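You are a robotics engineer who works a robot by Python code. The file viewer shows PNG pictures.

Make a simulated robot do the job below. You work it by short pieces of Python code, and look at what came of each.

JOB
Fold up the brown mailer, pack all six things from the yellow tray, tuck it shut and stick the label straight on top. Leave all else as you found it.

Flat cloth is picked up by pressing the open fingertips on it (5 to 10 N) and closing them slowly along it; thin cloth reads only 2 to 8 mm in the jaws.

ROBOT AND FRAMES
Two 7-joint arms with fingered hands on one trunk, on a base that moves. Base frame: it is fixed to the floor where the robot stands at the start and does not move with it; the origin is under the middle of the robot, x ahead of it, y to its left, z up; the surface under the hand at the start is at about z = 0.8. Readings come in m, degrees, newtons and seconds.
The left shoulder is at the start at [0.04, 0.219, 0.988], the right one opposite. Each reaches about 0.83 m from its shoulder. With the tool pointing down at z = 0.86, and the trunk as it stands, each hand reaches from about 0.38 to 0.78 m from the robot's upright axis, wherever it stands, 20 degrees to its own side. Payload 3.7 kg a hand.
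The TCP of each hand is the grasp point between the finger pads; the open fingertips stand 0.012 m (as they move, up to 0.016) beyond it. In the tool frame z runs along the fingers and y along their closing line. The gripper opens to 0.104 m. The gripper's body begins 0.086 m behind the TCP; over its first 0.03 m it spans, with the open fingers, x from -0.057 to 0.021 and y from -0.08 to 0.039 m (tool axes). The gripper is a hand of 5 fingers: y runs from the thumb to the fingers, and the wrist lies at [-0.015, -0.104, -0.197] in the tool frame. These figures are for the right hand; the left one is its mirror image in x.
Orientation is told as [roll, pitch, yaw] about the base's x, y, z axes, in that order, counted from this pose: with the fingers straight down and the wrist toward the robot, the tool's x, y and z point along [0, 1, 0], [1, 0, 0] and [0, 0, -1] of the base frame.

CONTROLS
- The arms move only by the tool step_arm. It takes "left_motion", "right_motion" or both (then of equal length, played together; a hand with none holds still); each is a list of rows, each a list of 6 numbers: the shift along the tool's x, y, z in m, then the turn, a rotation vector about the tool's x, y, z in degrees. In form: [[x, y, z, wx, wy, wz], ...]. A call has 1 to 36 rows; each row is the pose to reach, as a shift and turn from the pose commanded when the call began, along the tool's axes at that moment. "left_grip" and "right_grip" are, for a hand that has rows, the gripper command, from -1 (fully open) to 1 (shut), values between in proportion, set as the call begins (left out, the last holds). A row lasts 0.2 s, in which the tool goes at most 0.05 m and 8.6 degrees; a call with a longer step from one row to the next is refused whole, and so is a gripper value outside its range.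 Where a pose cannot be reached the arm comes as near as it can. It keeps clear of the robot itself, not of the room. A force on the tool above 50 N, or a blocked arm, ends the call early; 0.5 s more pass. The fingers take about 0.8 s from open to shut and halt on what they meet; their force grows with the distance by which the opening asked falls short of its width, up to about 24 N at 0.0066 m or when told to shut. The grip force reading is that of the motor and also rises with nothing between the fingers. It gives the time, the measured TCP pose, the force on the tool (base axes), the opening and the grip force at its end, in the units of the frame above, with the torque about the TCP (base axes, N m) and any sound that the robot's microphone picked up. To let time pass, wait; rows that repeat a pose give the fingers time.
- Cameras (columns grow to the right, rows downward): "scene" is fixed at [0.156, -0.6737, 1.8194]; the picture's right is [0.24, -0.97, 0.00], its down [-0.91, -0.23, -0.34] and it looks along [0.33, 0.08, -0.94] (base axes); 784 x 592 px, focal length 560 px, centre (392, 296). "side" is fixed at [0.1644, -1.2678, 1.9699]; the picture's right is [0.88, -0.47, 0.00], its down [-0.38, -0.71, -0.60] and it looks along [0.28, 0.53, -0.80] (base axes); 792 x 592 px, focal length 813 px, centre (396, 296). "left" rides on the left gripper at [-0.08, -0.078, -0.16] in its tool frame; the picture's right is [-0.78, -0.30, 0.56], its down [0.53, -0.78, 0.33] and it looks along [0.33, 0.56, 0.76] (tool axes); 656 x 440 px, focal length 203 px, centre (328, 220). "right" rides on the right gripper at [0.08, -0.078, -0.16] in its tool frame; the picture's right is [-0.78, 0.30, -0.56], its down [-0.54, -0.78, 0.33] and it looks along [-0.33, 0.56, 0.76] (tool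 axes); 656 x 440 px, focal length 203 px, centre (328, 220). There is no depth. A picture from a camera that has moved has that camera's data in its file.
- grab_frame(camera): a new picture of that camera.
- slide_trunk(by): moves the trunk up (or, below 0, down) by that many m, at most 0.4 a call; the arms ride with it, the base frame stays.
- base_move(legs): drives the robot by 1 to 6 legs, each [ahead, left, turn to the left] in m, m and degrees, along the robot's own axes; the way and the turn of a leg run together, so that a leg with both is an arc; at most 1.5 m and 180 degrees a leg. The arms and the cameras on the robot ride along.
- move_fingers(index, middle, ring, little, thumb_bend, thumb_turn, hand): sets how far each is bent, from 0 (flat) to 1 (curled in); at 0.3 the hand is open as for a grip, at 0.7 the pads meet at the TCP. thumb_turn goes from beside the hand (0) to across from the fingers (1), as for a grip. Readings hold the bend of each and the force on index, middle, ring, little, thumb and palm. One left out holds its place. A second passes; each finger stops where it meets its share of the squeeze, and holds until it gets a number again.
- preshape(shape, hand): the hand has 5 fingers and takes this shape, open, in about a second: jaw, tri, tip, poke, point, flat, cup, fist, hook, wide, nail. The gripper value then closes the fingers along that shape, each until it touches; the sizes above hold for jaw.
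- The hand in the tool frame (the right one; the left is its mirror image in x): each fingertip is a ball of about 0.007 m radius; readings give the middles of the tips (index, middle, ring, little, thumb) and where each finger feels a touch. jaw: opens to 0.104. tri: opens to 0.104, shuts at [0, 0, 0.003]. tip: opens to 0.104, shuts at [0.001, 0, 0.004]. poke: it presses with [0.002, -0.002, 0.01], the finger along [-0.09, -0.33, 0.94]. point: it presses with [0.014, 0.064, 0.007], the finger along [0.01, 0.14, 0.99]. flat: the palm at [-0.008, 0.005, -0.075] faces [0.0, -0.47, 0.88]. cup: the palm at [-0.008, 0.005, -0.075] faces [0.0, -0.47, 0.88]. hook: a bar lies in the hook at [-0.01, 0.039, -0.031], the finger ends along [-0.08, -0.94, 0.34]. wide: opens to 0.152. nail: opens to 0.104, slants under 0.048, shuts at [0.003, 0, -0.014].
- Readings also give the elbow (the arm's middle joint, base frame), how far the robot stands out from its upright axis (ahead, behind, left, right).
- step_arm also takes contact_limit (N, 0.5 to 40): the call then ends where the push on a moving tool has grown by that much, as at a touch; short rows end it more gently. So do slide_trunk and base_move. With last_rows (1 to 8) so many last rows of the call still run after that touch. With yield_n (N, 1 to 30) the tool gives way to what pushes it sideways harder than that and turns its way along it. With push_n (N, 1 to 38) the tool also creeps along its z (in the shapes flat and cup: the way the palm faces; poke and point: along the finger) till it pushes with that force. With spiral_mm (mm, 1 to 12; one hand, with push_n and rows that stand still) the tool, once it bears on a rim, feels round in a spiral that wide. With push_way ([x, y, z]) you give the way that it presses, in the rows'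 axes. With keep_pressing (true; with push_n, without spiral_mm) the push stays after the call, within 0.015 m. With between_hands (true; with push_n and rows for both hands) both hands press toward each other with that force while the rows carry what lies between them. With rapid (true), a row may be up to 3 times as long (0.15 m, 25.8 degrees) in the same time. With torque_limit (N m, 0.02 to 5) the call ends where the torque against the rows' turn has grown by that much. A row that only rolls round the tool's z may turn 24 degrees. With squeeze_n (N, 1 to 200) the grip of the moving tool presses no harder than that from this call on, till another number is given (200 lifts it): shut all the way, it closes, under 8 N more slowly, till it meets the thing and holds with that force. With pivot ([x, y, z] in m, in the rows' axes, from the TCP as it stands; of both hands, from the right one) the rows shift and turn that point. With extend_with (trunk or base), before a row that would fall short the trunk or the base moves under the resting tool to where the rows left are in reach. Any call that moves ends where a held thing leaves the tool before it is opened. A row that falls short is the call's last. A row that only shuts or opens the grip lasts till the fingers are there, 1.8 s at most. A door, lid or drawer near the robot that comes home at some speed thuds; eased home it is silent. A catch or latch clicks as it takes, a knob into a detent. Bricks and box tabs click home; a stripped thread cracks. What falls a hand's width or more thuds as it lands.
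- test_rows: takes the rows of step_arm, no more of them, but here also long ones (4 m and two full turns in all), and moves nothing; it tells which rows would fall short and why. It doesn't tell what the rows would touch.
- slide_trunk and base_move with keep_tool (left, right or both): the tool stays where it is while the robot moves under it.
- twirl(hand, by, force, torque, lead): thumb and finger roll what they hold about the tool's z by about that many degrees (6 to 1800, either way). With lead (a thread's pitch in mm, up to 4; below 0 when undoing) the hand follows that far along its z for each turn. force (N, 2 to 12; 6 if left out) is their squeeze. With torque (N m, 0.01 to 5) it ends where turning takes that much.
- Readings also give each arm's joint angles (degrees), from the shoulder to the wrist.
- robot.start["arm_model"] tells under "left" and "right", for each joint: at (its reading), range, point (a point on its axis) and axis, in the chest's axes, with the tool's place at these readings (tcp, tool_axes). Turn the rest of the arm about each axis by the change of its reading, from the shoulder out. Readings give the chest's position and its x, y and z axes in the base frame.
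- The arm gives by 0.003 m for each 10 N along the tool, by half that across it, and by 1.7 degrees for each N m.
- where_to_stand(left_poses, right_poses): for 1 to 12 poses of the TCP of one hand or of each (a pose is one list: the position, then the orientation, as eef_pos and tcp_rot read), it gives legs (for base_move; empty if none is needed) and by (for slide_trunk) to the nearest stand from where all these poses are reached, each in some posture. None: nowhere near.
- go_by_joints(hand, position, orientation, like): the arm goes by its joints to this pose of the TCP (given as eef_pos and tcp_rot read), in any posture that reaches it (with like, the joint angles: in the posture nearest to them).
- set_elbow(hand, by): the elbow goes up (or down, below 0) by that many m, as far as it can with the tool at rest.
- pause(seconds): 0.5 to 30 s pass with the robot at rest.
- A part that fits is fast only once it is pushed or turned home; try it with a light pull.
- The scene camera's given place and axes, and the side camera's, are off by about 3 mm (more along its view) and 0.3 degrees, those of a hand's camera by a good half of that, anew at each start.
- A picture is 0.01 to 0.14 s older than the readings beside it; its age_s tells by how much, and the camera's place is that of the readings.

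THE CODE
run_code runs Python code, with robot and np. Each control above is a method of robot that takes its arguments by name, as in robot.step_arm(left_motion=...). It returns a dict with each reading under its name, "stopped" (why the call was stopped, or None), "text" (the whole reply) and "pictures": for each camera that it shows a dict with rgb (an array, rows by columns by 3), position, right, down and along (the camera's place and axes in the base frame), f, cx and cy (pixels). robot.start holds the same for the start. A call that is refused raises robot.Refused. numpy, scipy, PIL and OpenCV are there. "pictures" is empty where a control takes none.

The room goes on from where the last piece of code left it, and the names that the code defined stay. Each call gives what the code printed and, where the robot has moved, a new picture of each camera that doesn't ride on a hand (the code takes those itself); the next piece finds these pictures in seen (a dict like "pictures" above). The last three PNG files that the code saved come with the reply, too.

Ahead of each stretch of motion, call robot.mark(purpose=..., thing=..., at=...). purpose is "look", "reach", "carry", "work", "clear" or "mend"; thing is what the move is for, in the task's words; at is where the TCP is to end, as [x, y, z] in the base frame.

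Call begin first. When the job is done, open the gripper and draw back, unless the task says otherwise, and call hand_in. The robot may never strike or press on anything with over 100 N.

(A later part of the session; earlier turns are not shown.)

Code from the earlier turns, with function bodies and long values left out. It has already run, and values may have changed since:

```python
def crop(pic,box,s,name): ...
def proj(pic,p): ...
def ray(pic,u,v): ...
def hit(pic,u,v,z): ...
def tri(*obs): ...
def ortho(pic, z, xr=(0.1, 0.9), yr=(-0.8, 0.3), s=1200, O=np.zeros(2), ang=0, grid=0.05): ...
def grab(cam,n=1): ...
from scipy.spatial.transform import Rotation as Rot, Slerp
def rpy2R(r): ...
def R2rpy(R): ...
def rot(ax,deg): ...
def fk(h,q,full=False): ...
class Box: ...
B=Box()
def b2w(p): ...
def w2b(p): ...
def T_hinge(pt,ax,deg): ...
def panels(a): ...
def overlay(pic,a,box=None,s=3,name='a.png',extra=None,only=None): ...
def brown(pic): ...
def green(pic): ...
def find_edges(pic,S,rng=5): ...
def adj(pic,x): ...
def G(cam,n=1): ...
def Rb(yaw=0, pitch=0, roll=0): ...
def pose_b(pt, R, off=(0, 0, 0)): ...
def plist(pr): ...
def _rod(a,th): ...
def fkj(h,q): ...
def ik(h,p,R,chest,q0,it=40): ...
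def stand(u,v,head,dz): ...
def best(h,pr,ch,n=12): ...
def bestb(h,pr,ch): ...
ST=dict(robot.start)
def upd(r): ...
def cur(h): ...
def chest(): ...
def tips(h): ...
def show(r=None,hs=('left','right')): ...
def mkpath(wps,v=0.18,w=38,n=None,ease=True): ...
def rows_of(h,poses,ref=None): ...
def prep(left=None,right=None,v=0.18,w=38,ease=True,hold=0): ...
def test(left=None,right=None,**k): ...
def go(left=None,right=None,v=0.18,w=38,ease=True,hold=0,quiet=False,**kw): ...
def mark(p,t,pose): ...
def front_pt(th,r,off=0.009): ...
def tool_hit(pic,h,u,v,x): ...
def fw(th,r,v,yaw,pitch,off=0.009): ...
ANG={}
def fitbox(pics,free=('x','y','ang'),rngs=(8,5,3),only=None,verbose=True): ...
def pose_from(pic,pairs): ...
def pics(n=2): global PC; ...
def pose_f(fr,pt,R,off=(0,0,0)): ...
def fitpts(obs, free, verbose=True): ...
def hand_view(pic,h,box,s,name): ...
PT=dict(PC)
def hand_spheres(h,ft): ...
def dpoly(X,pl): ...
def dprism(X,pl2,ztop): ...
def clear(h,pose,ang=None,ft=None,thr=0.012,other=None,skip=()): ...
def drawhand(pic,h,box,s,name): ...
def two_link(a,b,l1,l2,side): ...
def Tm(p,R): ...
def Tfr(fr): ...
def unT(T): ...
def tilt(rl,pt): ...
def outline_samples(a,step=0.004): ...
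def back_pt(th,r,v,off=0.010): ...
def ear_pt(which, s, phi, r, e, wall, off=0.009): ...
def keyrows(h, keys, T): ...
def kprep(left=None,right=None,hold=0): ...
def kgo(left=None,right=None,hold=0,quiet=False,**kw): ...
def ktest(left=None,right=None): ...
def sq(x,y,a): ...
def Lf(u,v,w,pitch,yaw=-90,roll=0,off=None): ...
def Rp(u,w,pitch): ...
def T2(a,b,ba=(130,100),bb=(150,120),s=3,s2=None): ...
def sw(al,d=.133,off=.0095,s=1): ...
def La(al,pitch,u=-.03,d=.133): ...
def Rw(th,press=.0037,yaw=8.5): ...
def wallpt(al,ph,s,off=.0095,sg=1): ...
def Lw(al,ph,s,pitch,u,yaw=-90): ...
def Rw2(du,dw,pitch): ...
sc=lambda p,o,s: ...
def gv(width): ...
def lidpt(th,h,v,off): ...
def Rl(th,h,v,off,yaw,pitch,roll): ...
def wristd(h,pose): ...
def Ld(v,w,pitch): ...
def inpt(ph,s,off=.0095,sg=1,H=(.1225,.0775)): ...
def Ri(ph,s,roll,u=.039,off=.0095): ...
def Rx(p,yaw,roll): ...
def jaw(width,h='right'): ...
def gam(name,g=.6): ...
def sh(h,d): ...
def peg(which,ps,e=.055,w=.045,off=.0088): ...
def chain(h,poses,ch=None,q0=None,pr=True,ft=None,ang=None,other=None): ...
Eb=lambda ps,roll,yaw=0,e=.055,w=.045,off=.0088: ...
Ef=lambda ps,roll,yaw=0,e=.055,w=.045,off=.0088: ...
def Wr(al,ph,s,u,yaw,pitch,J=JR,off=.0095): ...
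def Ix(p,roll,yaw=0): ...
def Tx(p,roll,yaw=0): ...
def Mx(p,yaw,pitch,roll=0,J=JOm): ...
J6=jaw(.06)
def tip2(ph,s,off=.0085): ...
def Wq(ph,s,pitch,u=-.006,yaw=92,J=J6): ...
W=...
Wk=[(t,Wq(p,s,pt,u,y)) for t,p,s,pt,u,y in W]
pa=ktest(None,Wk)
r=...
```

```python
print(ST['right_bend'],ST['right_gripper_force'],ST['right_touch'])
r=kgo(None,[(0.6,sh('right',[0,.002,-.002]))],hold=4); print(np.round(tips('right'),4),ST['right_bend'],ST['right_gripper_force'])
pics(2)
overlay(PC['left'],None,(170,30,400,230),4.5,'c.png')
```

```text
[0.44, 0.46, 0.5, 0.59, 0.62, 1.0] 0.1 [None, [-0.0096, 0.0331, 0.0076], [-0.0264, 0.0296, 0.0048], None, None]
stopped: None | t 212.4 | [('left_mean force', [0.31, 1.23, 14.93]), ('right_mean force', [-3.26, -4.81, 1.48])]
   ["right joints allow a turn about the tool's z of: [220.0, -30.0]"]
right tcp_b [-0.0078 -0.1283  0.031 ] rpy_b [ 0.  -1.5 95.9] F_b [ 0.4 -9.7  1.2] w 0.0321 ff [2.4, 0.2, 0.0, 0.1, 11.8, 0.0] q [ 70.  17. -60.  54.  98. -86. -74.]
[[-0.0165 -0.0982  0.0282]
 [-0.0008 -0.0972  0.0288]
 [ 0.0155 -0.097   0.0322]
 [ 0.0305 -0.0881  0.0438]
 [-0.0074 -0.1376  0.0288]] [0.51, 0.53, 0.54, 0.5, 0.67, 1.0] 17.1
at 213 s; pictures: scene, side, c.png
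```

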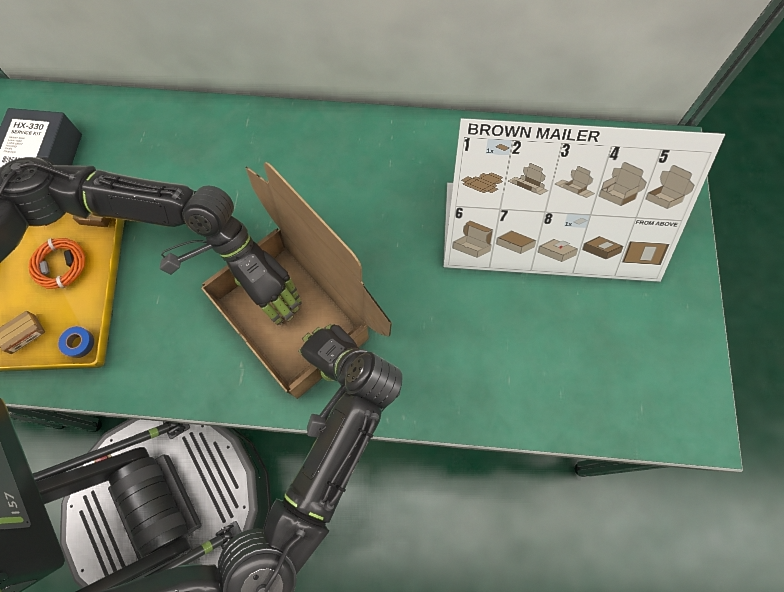

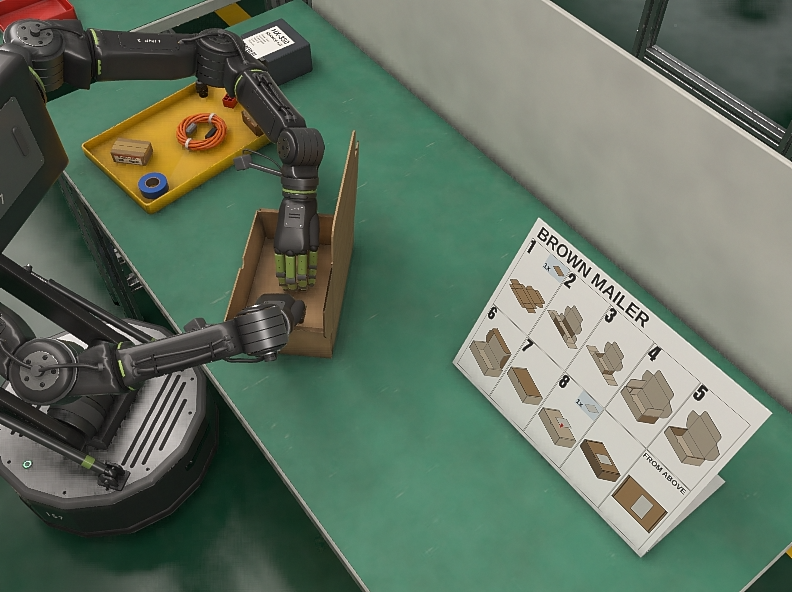

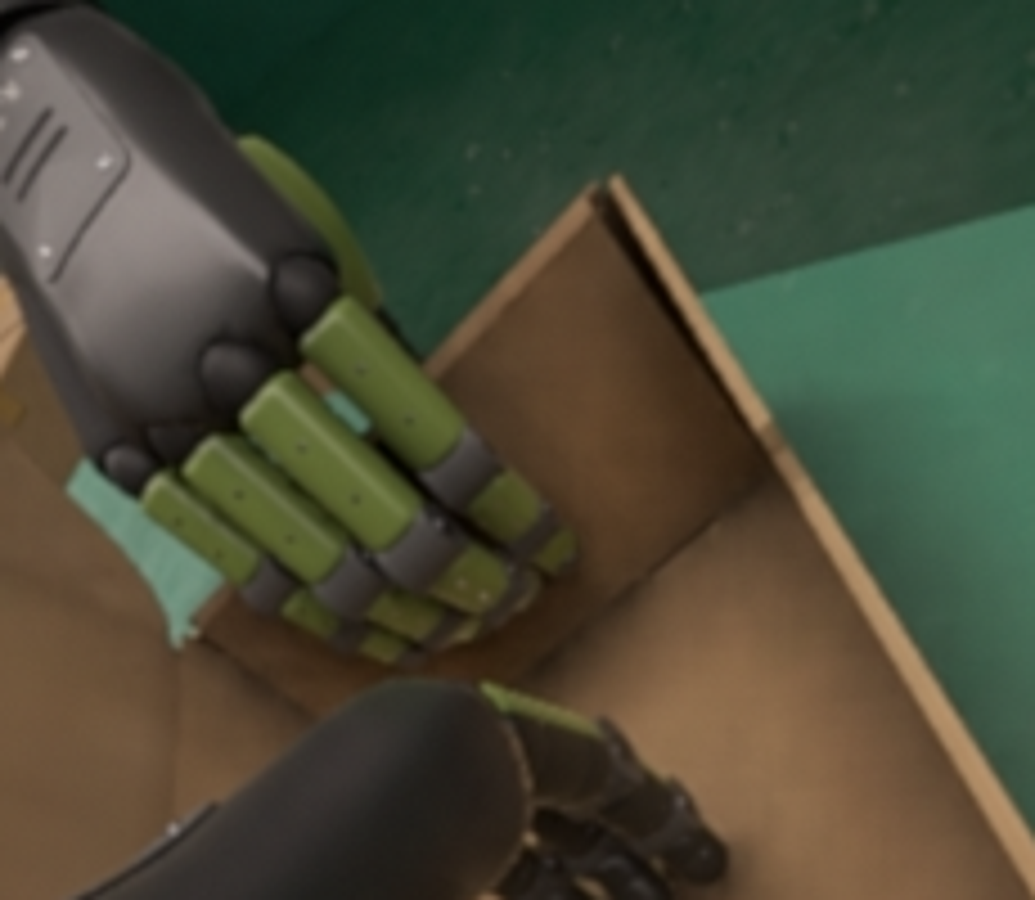

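```python
r=kgo(None,[(1.0,sh('right',[0,-.007,.007]))],hold=4); show(hs=('left',)); print(np.round(tips('right'),4),ST['right_bend'],ST['right_gripper_force'])
pics(2)
overlay(PC['left'],None,(170,30,400,230),4.5,'c.png')
```

```text
stopped: None | t 214.8 | [('left_mean force', [-0.06, 1.59, 15.33]), ('right_mean force', [-0.02, -2.95, -3.53])]
   ["right joints allow a turn about the tool's z of: [230.0, -30.0]"]
right tcp_b [-0.0101 -0.1316  0.0341] rpy_b [-0.  -1.7 96. ] F_b [ 0.9 -2.  -3.5] w 0.026 ff [7.7, 4.4, 1.2, 0.1, 16.2, 0.1] q [ 70.  18. -60.  54.  98. -87. -74.]
left tcp_b [-0.0105  0.0477  0.0137] rpy_b [  0.3  -0.8 -89.9] F_b [-1.5  2.1 15.7] w 0.0678 ff [7.5, 2.8, 0.0, 0.0, 5.0, 0.0] q [ 69.  39. -74.  84.  99. -61. -44.]
[[-0.018  -0.1033  0.0317]
 [-0.0019 -0.1031  0.0322]
 [ 0.0146 -0.1038  0.036 ]
 [ 0.0282 -0.0982  0.0467]
 [-0.0093 -0.1365  0.0325]] [0.54, 0.55, 0.57, 0.54, 0.69, 1.0] 24.4
at 215 s; pictures: scene, side, c.png
```

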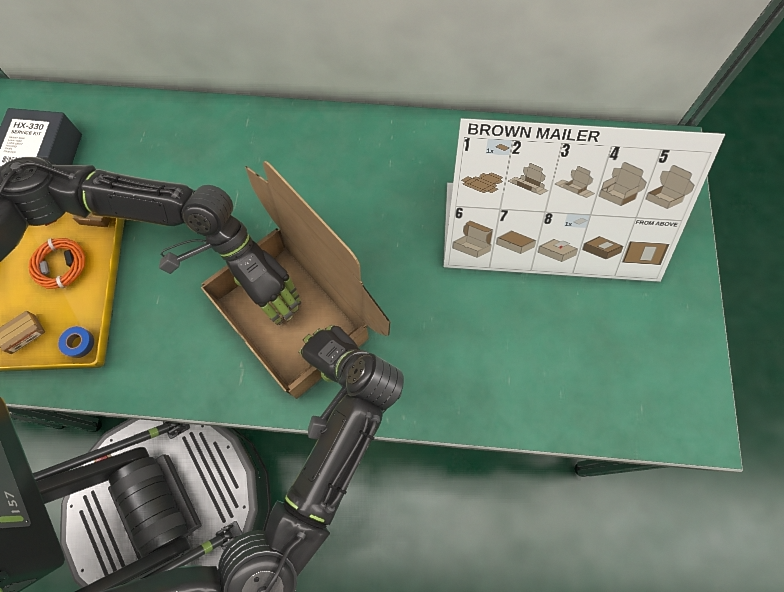

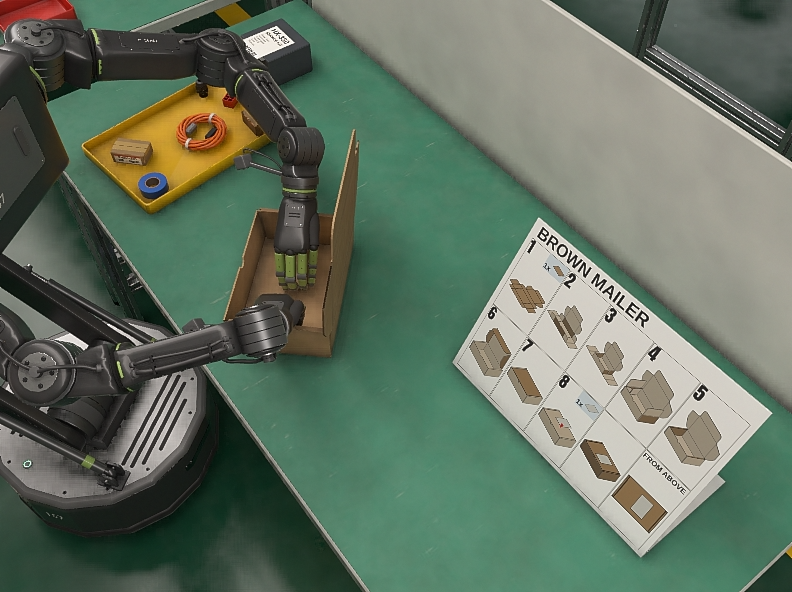

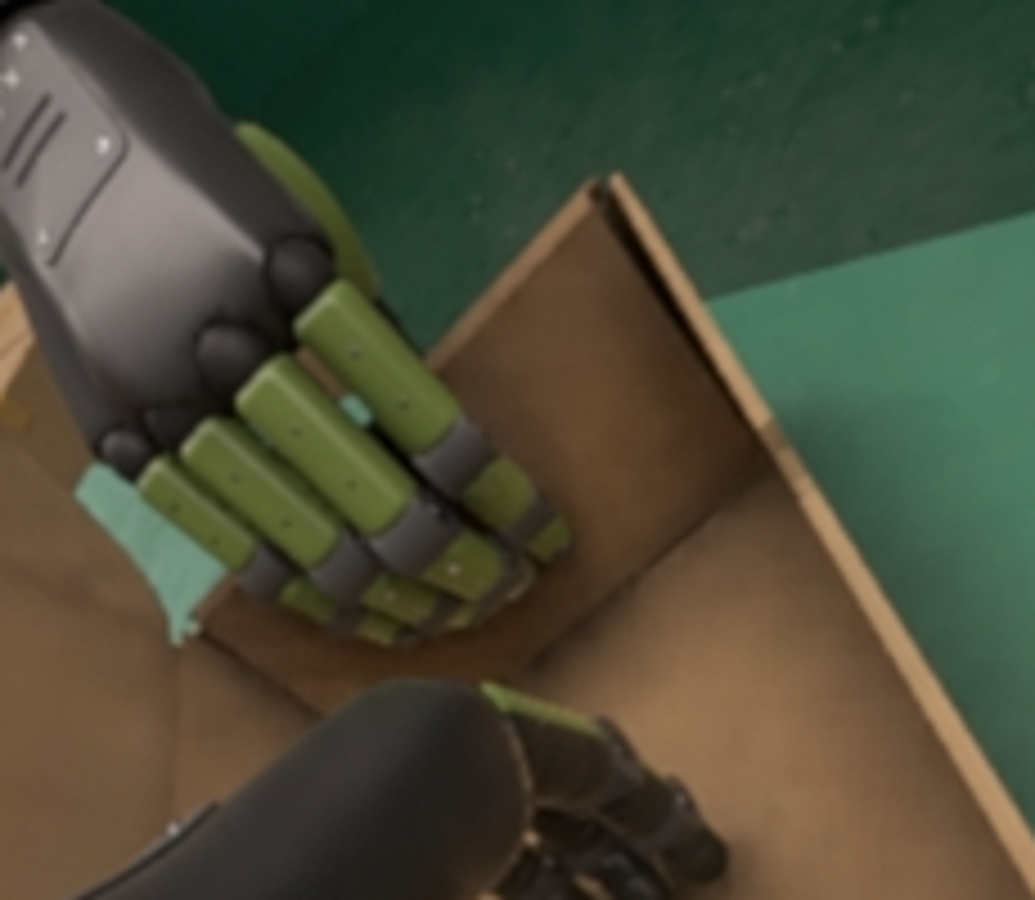

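```python
def turn(h,axis_b,deg,c_b,d=(0,0,0)):
    p,R=cur(h); Rz=rot('z',B.ang); Q=Rot.from_rotvec(np.radians(deg)*(Rz@np.array(axis_b,float))).as_matrix(); c=b2w(c_b)
    return c+Q@(p-c)+Rz@np.array(d,float),Q@R
tg=turn('right',[1,0,0],18,[-.01,-.12,.032],(0,-.003,-.002)); print(np.round(R2rpy(rot('z',-B.ang)@tg[1]),1),np.round(w2b(tg[0]+np.array(ST['right_fingertips'])@tg[1].T),4))
r=kgo(None,[(1.8,tg)],hold=3); show(hs=('left',)); print(np.round(tips('right'),4),ST['right_bend'],ST['right_gripper_force'])
pics(2)
overlay(PC['left'],None,(170,30,400,230),4.5,'c.png')
```

```text
[ -2.  -19.6  96.4] [[-0.018  -0.107   0.0348]
 [-0.0019 -0.107   0.0354]
 [ 0.0146 -0.1088  0.0389]
 [ 0.0282 -0.1068  0.0507]
 [-0.0093 -0.1388  0.0253]]
stopped: None | t 217.3 | [('left_mean force', [0.0, 0.33, 14.51]), ('right_mean force', [-1.55, -1.63, 0.06])]
   ["right joints allow a turn about the tool's z of: [230.0, -20.0]"]
right tcp_b [-0.0073 -0.1335  0.0319] rpy_b [ -2.  -19.5  96.6] F_b [ 0.3 -2.6 -0.2] w 0.0214 ff [9.2, 4.4, 2.2, 0.1, 19.9, 0.0] q [ 65.  18. -51.  46. 108. -88. -87.]
left tcp_b [-0.0113  0.0481  0.0131] rpy_b [  0.3  -0.4 -89.8] F_b [-0.1  0.5 14.2] w 0.0681 ff [4.8, 2.2, 0.0, 0.0, 7.3, 0.1] q [ 69.  39. -74.  84.  98. -61. -44.]
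[[-0.0168 -0.1066  0.0378]
 [ 0.0004 -0.1072  0.0384]
 [ 0.0182 -0.1068  0.0418]
 [ 0.0313 -0.1097  0.0533]
 [-0.0075 -0.1371  0.0282]] [0.54, 0.56, 0.57, 0.58, 0.74, 1.0] 24.3
at 217 s; pictures: scene, side, c.png
```

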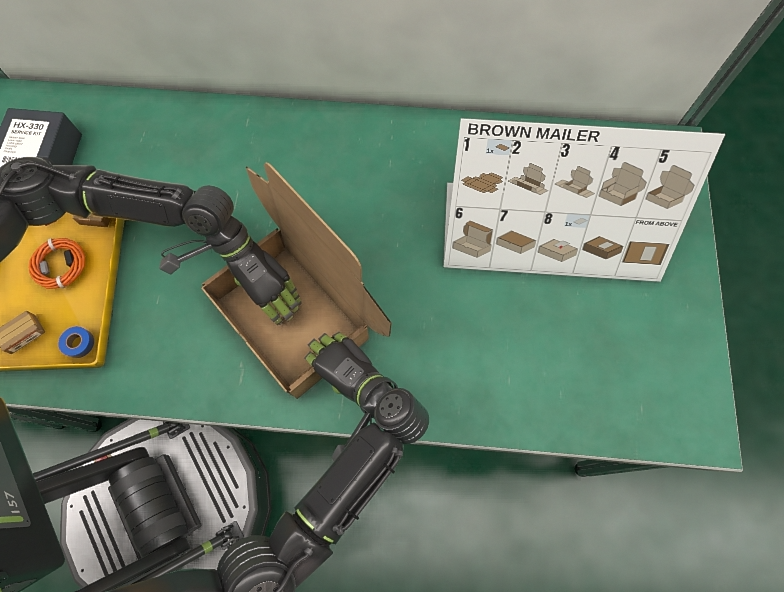

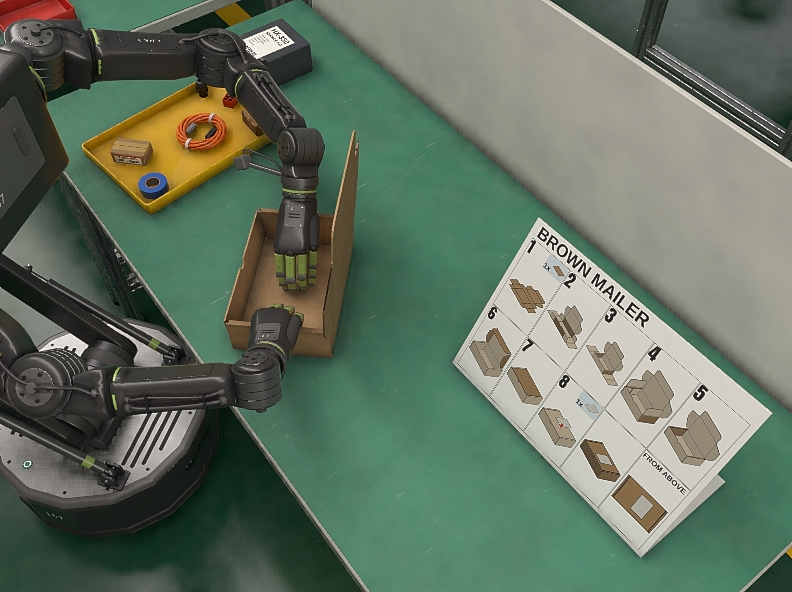

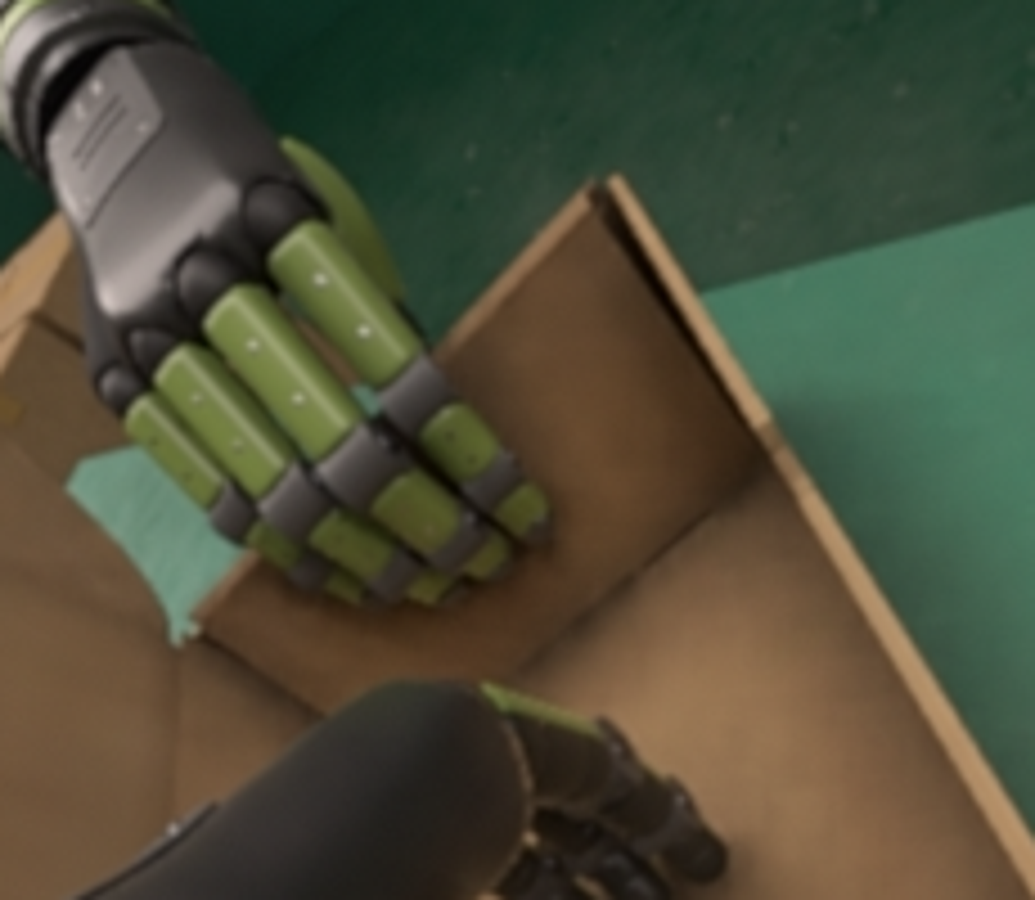

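```python
p,R=cur('right'); Rz=rot('z',B.ang)
print(ST['right_touch'],ST['right_finger forces'],np.array(ST['right_ft_torque'])@Rz,np.array(ST['right_mean force'])@Rz)
tp=[None if t is None else np.round(w2b(p+R@np.array(t)),4) for t in ST['right_touch']]; print(tp,w2b(p))
print(r['text'])
```

```text
[[0.0069, 0.0233, 0.0043], [-0.0097, 0.0194, 0.003], [-0.0267, 0.0209, -0.0011], None, [-0.0002, -0.0004, 0.0025]] [9.2, 4.4, 2.2, 0.1, 19.9, 0.0] [-0.23021336  0.00134556  0.        ] [-0.37176361 -2.21837594  0.06      ]
[array([-0.0167, -0.1109,  0.0354]), array([ 0.0002, -0.1133,  0.0359]), array([ 0.0169, -0.1115,  0.0408]), None, array([-0.0071, -0.133 ,  0.0294])] [-0.00732886 -0.13346828  0.0319    ]
time_s: 217.3
left_eef_pos: [0.4374, -0.3547, 0.8156]
left_tcp_rot: [0.3, -0.4, -123.8]
left_ft_force: [0.2, 0.5, 14.2]
left_mean force: [0.0, 0.33, 14.51]
left_still pressing with: 15
left_ft_torque: [0.07, 0.06, 0.05]
left_width: 0.0681
left_gripper_force: 0.8
left_shape: jaw
left_bend: [0.43, 0.44, 0.43, 0.44, 0.45, 0.99]
left_finger forces: [4.8, 2.2, 0.0, 0.0, 7.3, 0.1]
left_fingertips: [[-0.0059, 0.0418, 0.0042], [0.0105, 0.0413, 0.0028], [0.0284, 0.0432, 0.0004], [0.0429, 0.0423, -0.0118], [0.001, -0.0429, 0.0033]]
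left_touch: [[-0.0101, 0.0461, 0.0114], [0.0072, 0.0402, 0.0106], -, -, [-0.0036, -0.048, 0.0106]]
left_joint angles: [69.3, 38.8, -74.4, 83.8, 98.4, -61.4, -43.8]
left_elbow: [0.4702, 0.0166, 1.0144]
right_eef_pos: [0.339, -0.5074, 0.8344]
right_tcp_rot: [-2.0, -19.5, 62.6]
right_ft_force: [-1.2, -2.3, -0.2]
right_mean force: [-1.55, -1.63, 0.06]
right_ft_torque: [-0.19, 0.13, 0.0]
right_width: 0.0214
right_gripper_force: 24.3
right_shape: jaw
right_bend: [0.54, 0.56, 0.57, 0.58, 0.74, 1.0]
right_finger forces: [9.2, 4.4, 2.2, 0.1, 19.9, 0.0]
right_fingertips: [[0.0064, 0.0282, 0.0035], [-0.0106, 0.0259, 0.0026], [-0.0285, 0.0255, -0.0005], [-0.0416, 0.0252, -0.0123], [0.0007, -0.0046, 0.0023]]
right_touch: [[0.0069, 0.0233, 0.0043], [-0.0097, 0.0194, 0.003], [-0.0267, 0.0209, -0.0011], -, [-0.0002, -0.0004, 0.0025]]
right_joint angles: [64.8, 17.9, -50.8, 46.2, 108.1, -88.2, -87.1]
right_elbow: [0.0089, -0.5193, 0.9829]
right joints allow a turn about the tool's z of: [230.0, -20.0]
trunk travel left (down, up): [-0.338, 0.134]
robot x, y, heading: [-0.0162, -0.0754, -43.5]
stands out: [0.657, 0.38, 0.477, 0.378]
chest position: [-0.0145, -0.0786, 1.1018]
chest axes: [[0.7228, -0.6911, -0.0017], [0.6911, 0.7228, 0.0003], [0.001, -0.0014, 1.0]]
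at 217 s; pictures: none, as the robot has not moved
```

```python
mark('work','brown mailer: hold its floor down',cur('left'))
r=upd(robot.step_arm(left_motion=[[0]*6]*3,push_n=28,keep_pressing=True)); show(r)
mark('work','brown mailer: right inner wall',sh('right',[0,-.005,0]))
r=kgo(None,[(1.4,sh('right',[0,-.012,.006]))],hold=3); show(hs=('left',)); print(np.round(tips('right'),4),ST['right_bend'],ST['right_gripper_force'],np.array(ST['right_ft_torque'])@Rz)
pics(2)
overlay(PC['left'],None,(170,30,400,230),4.5,'c.png')
```

```text
stopped: None | t 218.1 | [('left_mean force', [-0.45, 2.64, 22.58]), ('right_mean force', [-0.79, -3.1, 0.06])]
   ["left joints allow a turn about the tool's z of: [120.0, -200.0]"]
left tcp_b [-0.0102  0.0465  0.0109] rpy_b [  0.4  -0.4 -89.8] F_b [-2.3  2.4 26.8] w 0.0674 ff [10.8, 2.3, 0.1, 0.0, 13.7, 0.1] q [ 69.  38. -74.  83.  98. -61. -44.]
right tcp_b [-0.0076 -0.1338  0.0319] rpy_b [ -2.1 -19.5  96.4] F_b [ 2.3 -2.8 -0.5] w 0.0214 ff [8.8, 3.8, 1.3, 0.0, 18.2, 0.0] q [ 65.  18. -51.  46. 108. -88. -87.]
stopped: None | t 220.6 | [('left_mean force', [-2.47, 2.09, 28.38]), ('right_mean force', [6.27, 6.91, -4.61])]
   ["right joints allow a turn about the tool's z of: [240.0, -20.0]"]
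right tcp_b [-0.0106 -0.1401  0.035 ] rpy_b [ -1.8 -19.5  96.9] F_b [ 0.5 10.  -3.6] w 0.0148 ff [10.5, 5.0, 3.2, 2.4, 12.2, 0.1] q [ 65.  18. -51.  46. 108. -89. -88.]
left tcp_b [-0.01    0.0462  0.0108] rpy_b [  0.3  -0.4 -90. ] F_b [-2.6  0.6 29.1] w 0.0674 ff [9.6, 2.8, 0.0, 0.0, 16.4, 0.1] q [ 69.  38. -74.  83.  98. -62. -44.]
[[-0.0187 -0.119   0.0395]
 [-0.0022 -0.1188  0.0398]
 [ 0.0155 -0.1182  0.0432]
 [ 0.0294 -0.1189  0.0547]
 [-0.0106 -0.1375  0.035 ]] [0.59, 0.6, 0.61, 0.6, 0.71, 1.0] 24.0 [-0.40511259  0.02799621  0.15      ]
at 221 s; pictures: scene, side, c.png
```

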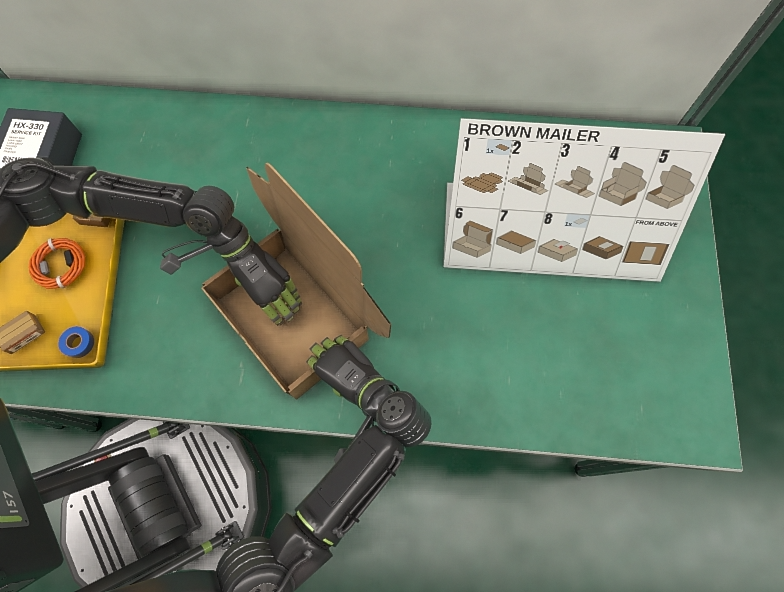

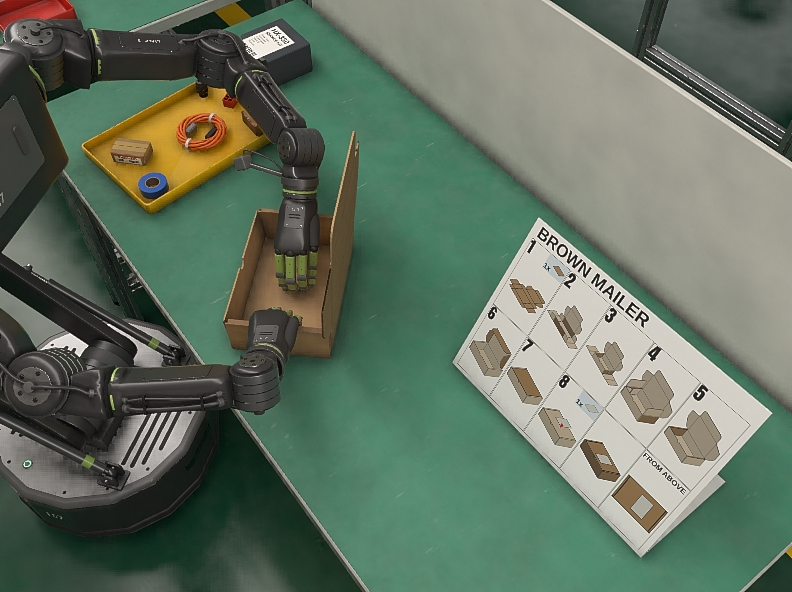

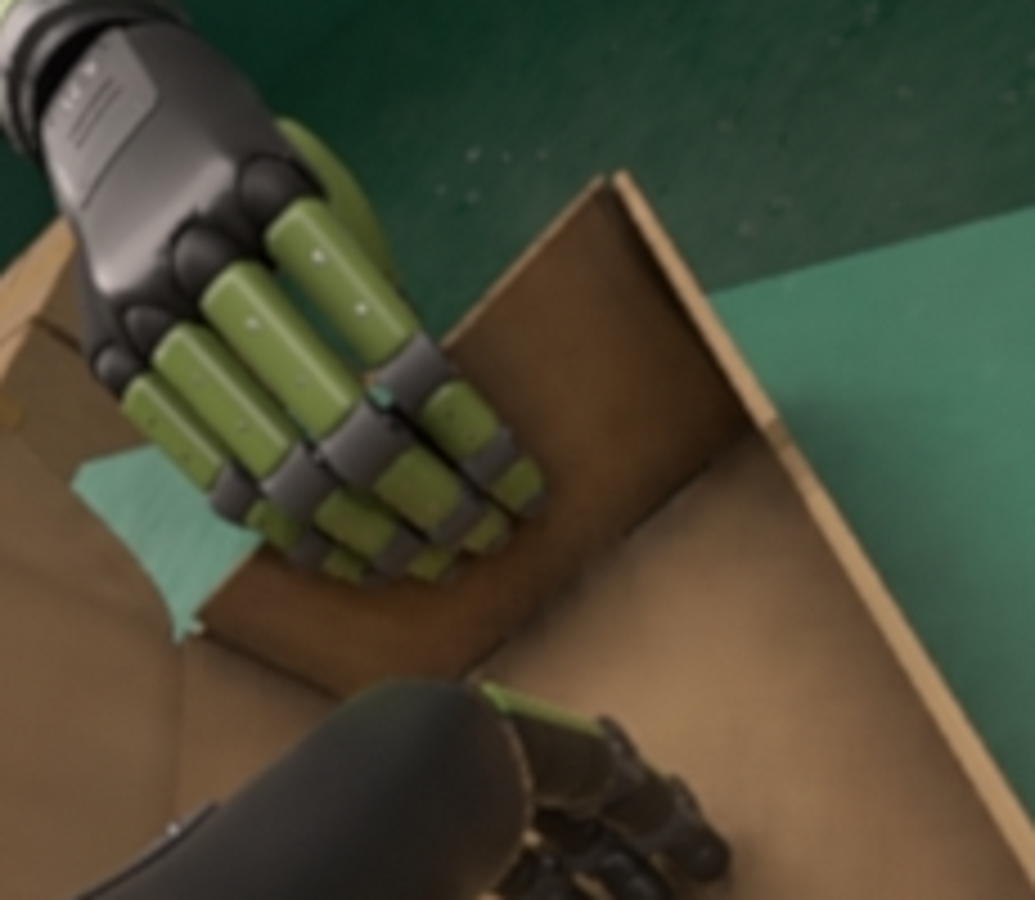

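```python
tg=turn('right',[1,0,0],-17,[-.01,-.128,.036],(0,.009,-.017))
mark('work','brown mailer: right inner wall, down into its slots',tg)
r=kgo(None,[(1.8,tg)],hold=2); show(hs=('left',)); print(np.round(tips('right'),4),ST['right_bend'],ST['right_gripper_force'],np.array(ST['right_ft_torque'])@Rz)
pics(2)
overlay(PC['left'],None,(170,30,400,230),4.5,'c.png')
```

```text
stopped: None | t 222.9 | [('left_mean force', [-0.1, 1.38, 27.41]), ('right_mean force', [-4.95, -4.37, 12.84])]
   ["right joints allow a turn about the tool's z of: [220.0, -30.0]", 'heard: click, click']
right tcp_b [-0.0089 -0.1377  0.0357] rpy_b [-0.6 -3.7 96.1] F_b [-1.9 -7.6 13.2] w 0.0148 ff [8.2, 4.2, 2.1, 0.0, 20.8, 0.0] q [ 70.  18. -59.  52.  99. -87. -77.]
left tcp_b [-0.0111  0.0473  0.0122] rpy_b [  0.7  -0.6 -89.9] F_b [-0.6  1.5 26.5] w 0.0677 ff [10.8, 1.8, 0.0, 0.0, 14.8, 0.1] q [ 69.  38. -74.  83.  98. -61. -44.]
[[-0.0173 -0.116   0.0344]
 [-0.0014 -0.1179  0.0354]
 [ 0.0164 -0.1174  0.0393]
 [ 0.03   -0.1124  0.0494]
 [-0.0102 -0.1369  0.0341]] [0.61, 0.62, 0.63, 0.61, 0.71, 1.0] 24.1 [0.12182525 0.03403833 0.1       ]
at 223 s; pictures: scene, side, c.png
```

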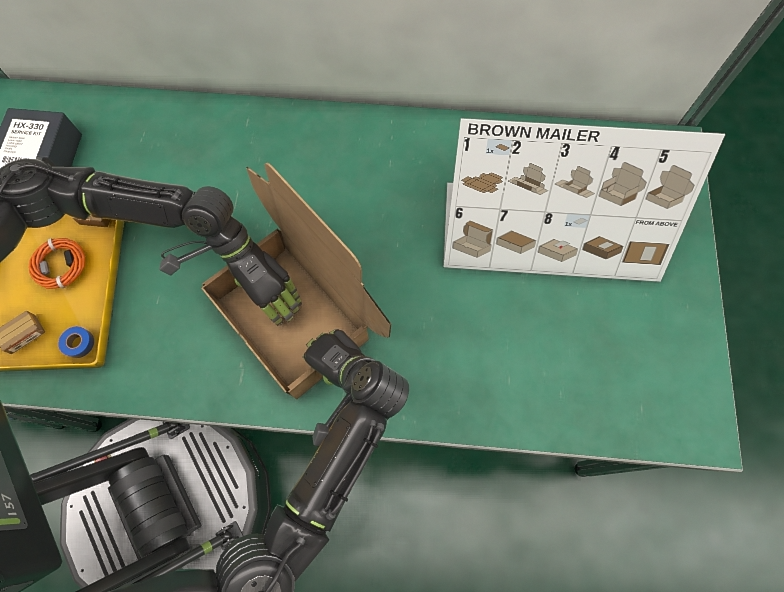

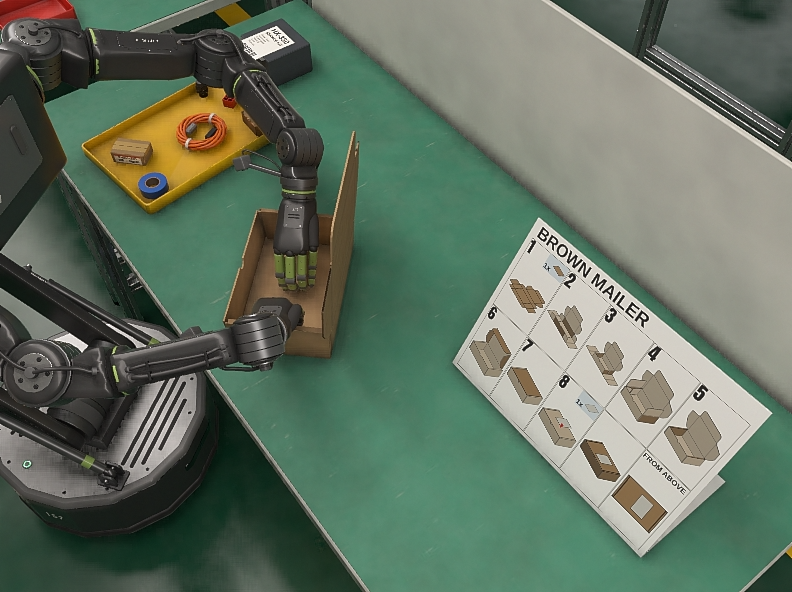

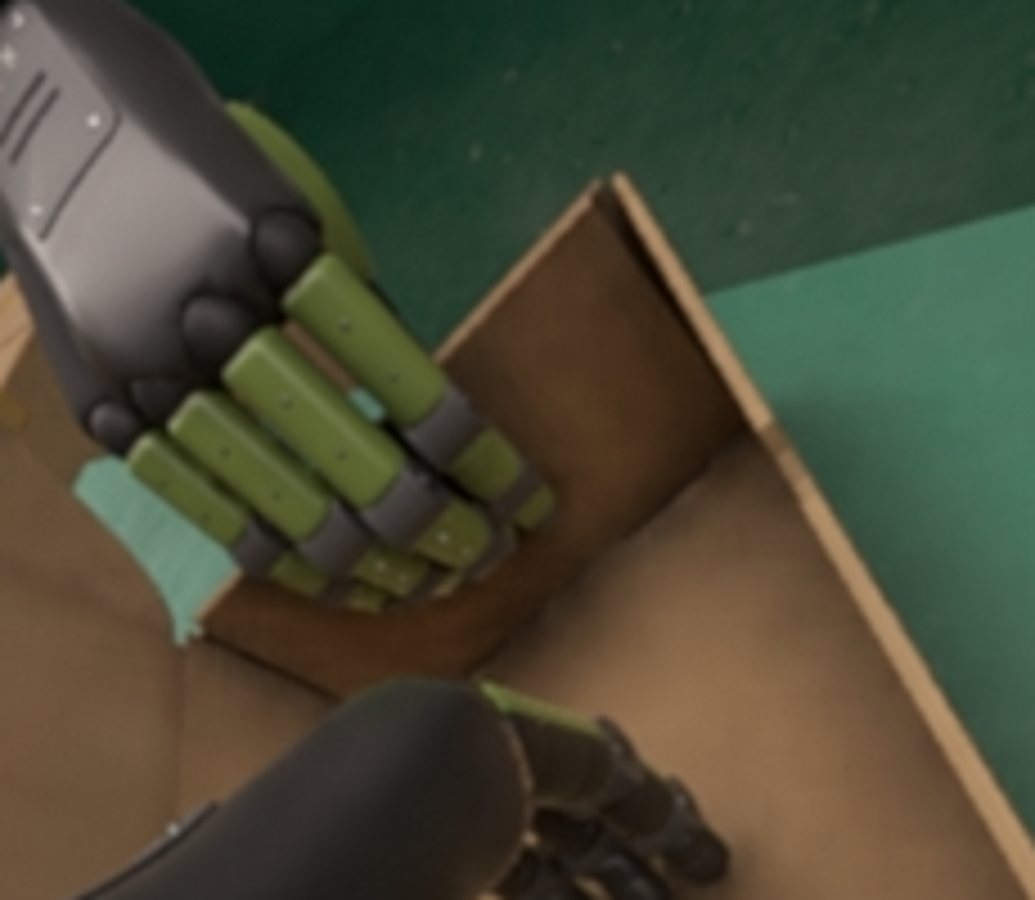

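```python
print(PT.keys())
crop(PT['scene'],(0,180,140,380),6,'a.png'); crop(PT['side'],(75,60,300,220),5.5,'b.png')
ortho(PT['side'],.83,(0.15,.65),(-.13,.27),2200).save('c.png')
```

```text
dict_keys(['scene', 'side', 'left', 'right'])
at 223 s; pictures: a.png, b.png, c.png
```

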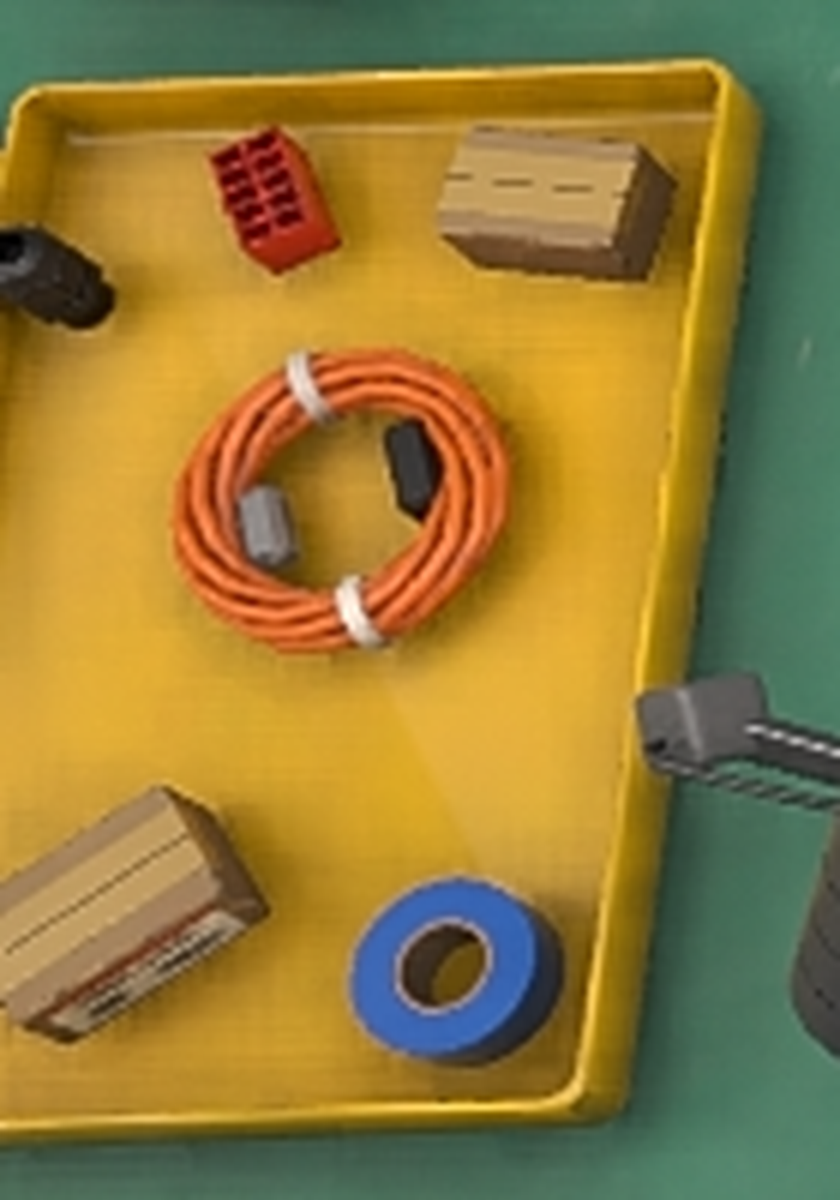

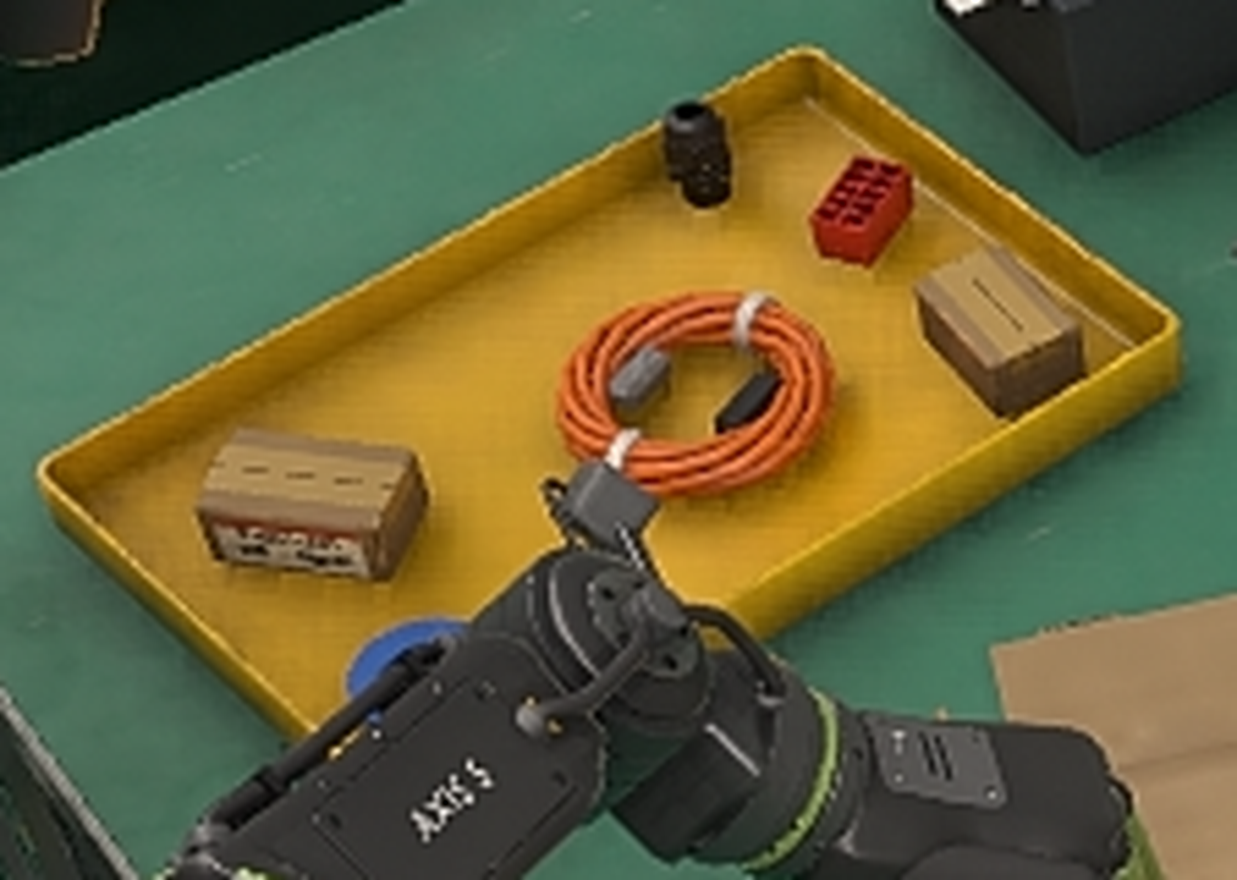

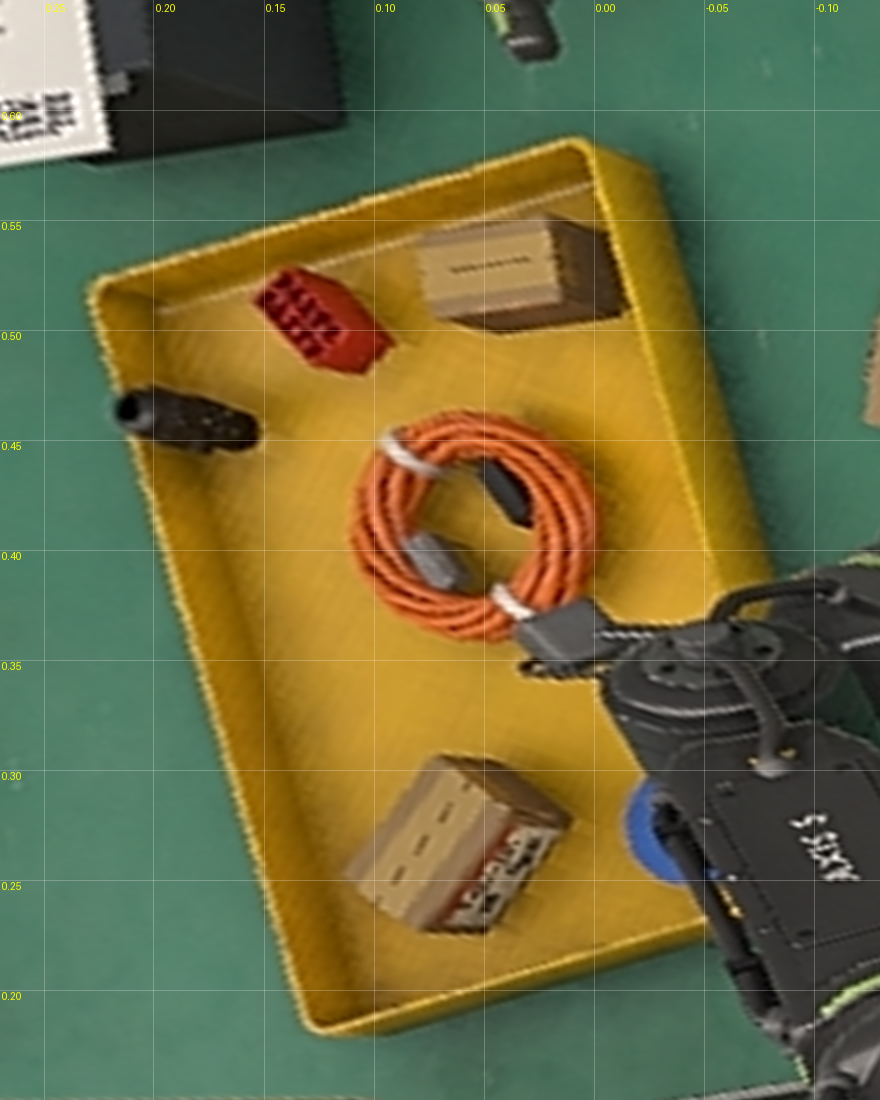

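```python
pics(4)
crop(PC['scene'],(0,0,784,592),1.6,'a.png'); crop(PC['side'],(0,0,792,592),1.6,'b.png'); crop(PC['left'],(0,0,656,440),1.8,'c.png')
show()
```

```text
left tcp_b [-0.0111  0.0473  0.0122] rpy_b [  0.7  -0.6 -89.9] F_b [-0.6  1.5 26.5] w 0.0677 ff [10.8, 1.8, 0.0, 0.0, 14.8, 0.1] q [ 69.  38. -74.  83.  98. -61. -44.]
right tcp_b [-0.0089 -0.1377  0.0357] rpy_b [-0.6 -3.7 96.1] F_b [-1.9 -7.6 13.2] w 0.0148 ff [8.2, 4.2, 2.1, 0.0, 20.8, 0.0] q [ 70.  18. -59.  52.  99. -87. -77.]
at 223 s; pictures: a.png, b.png, c.png
```

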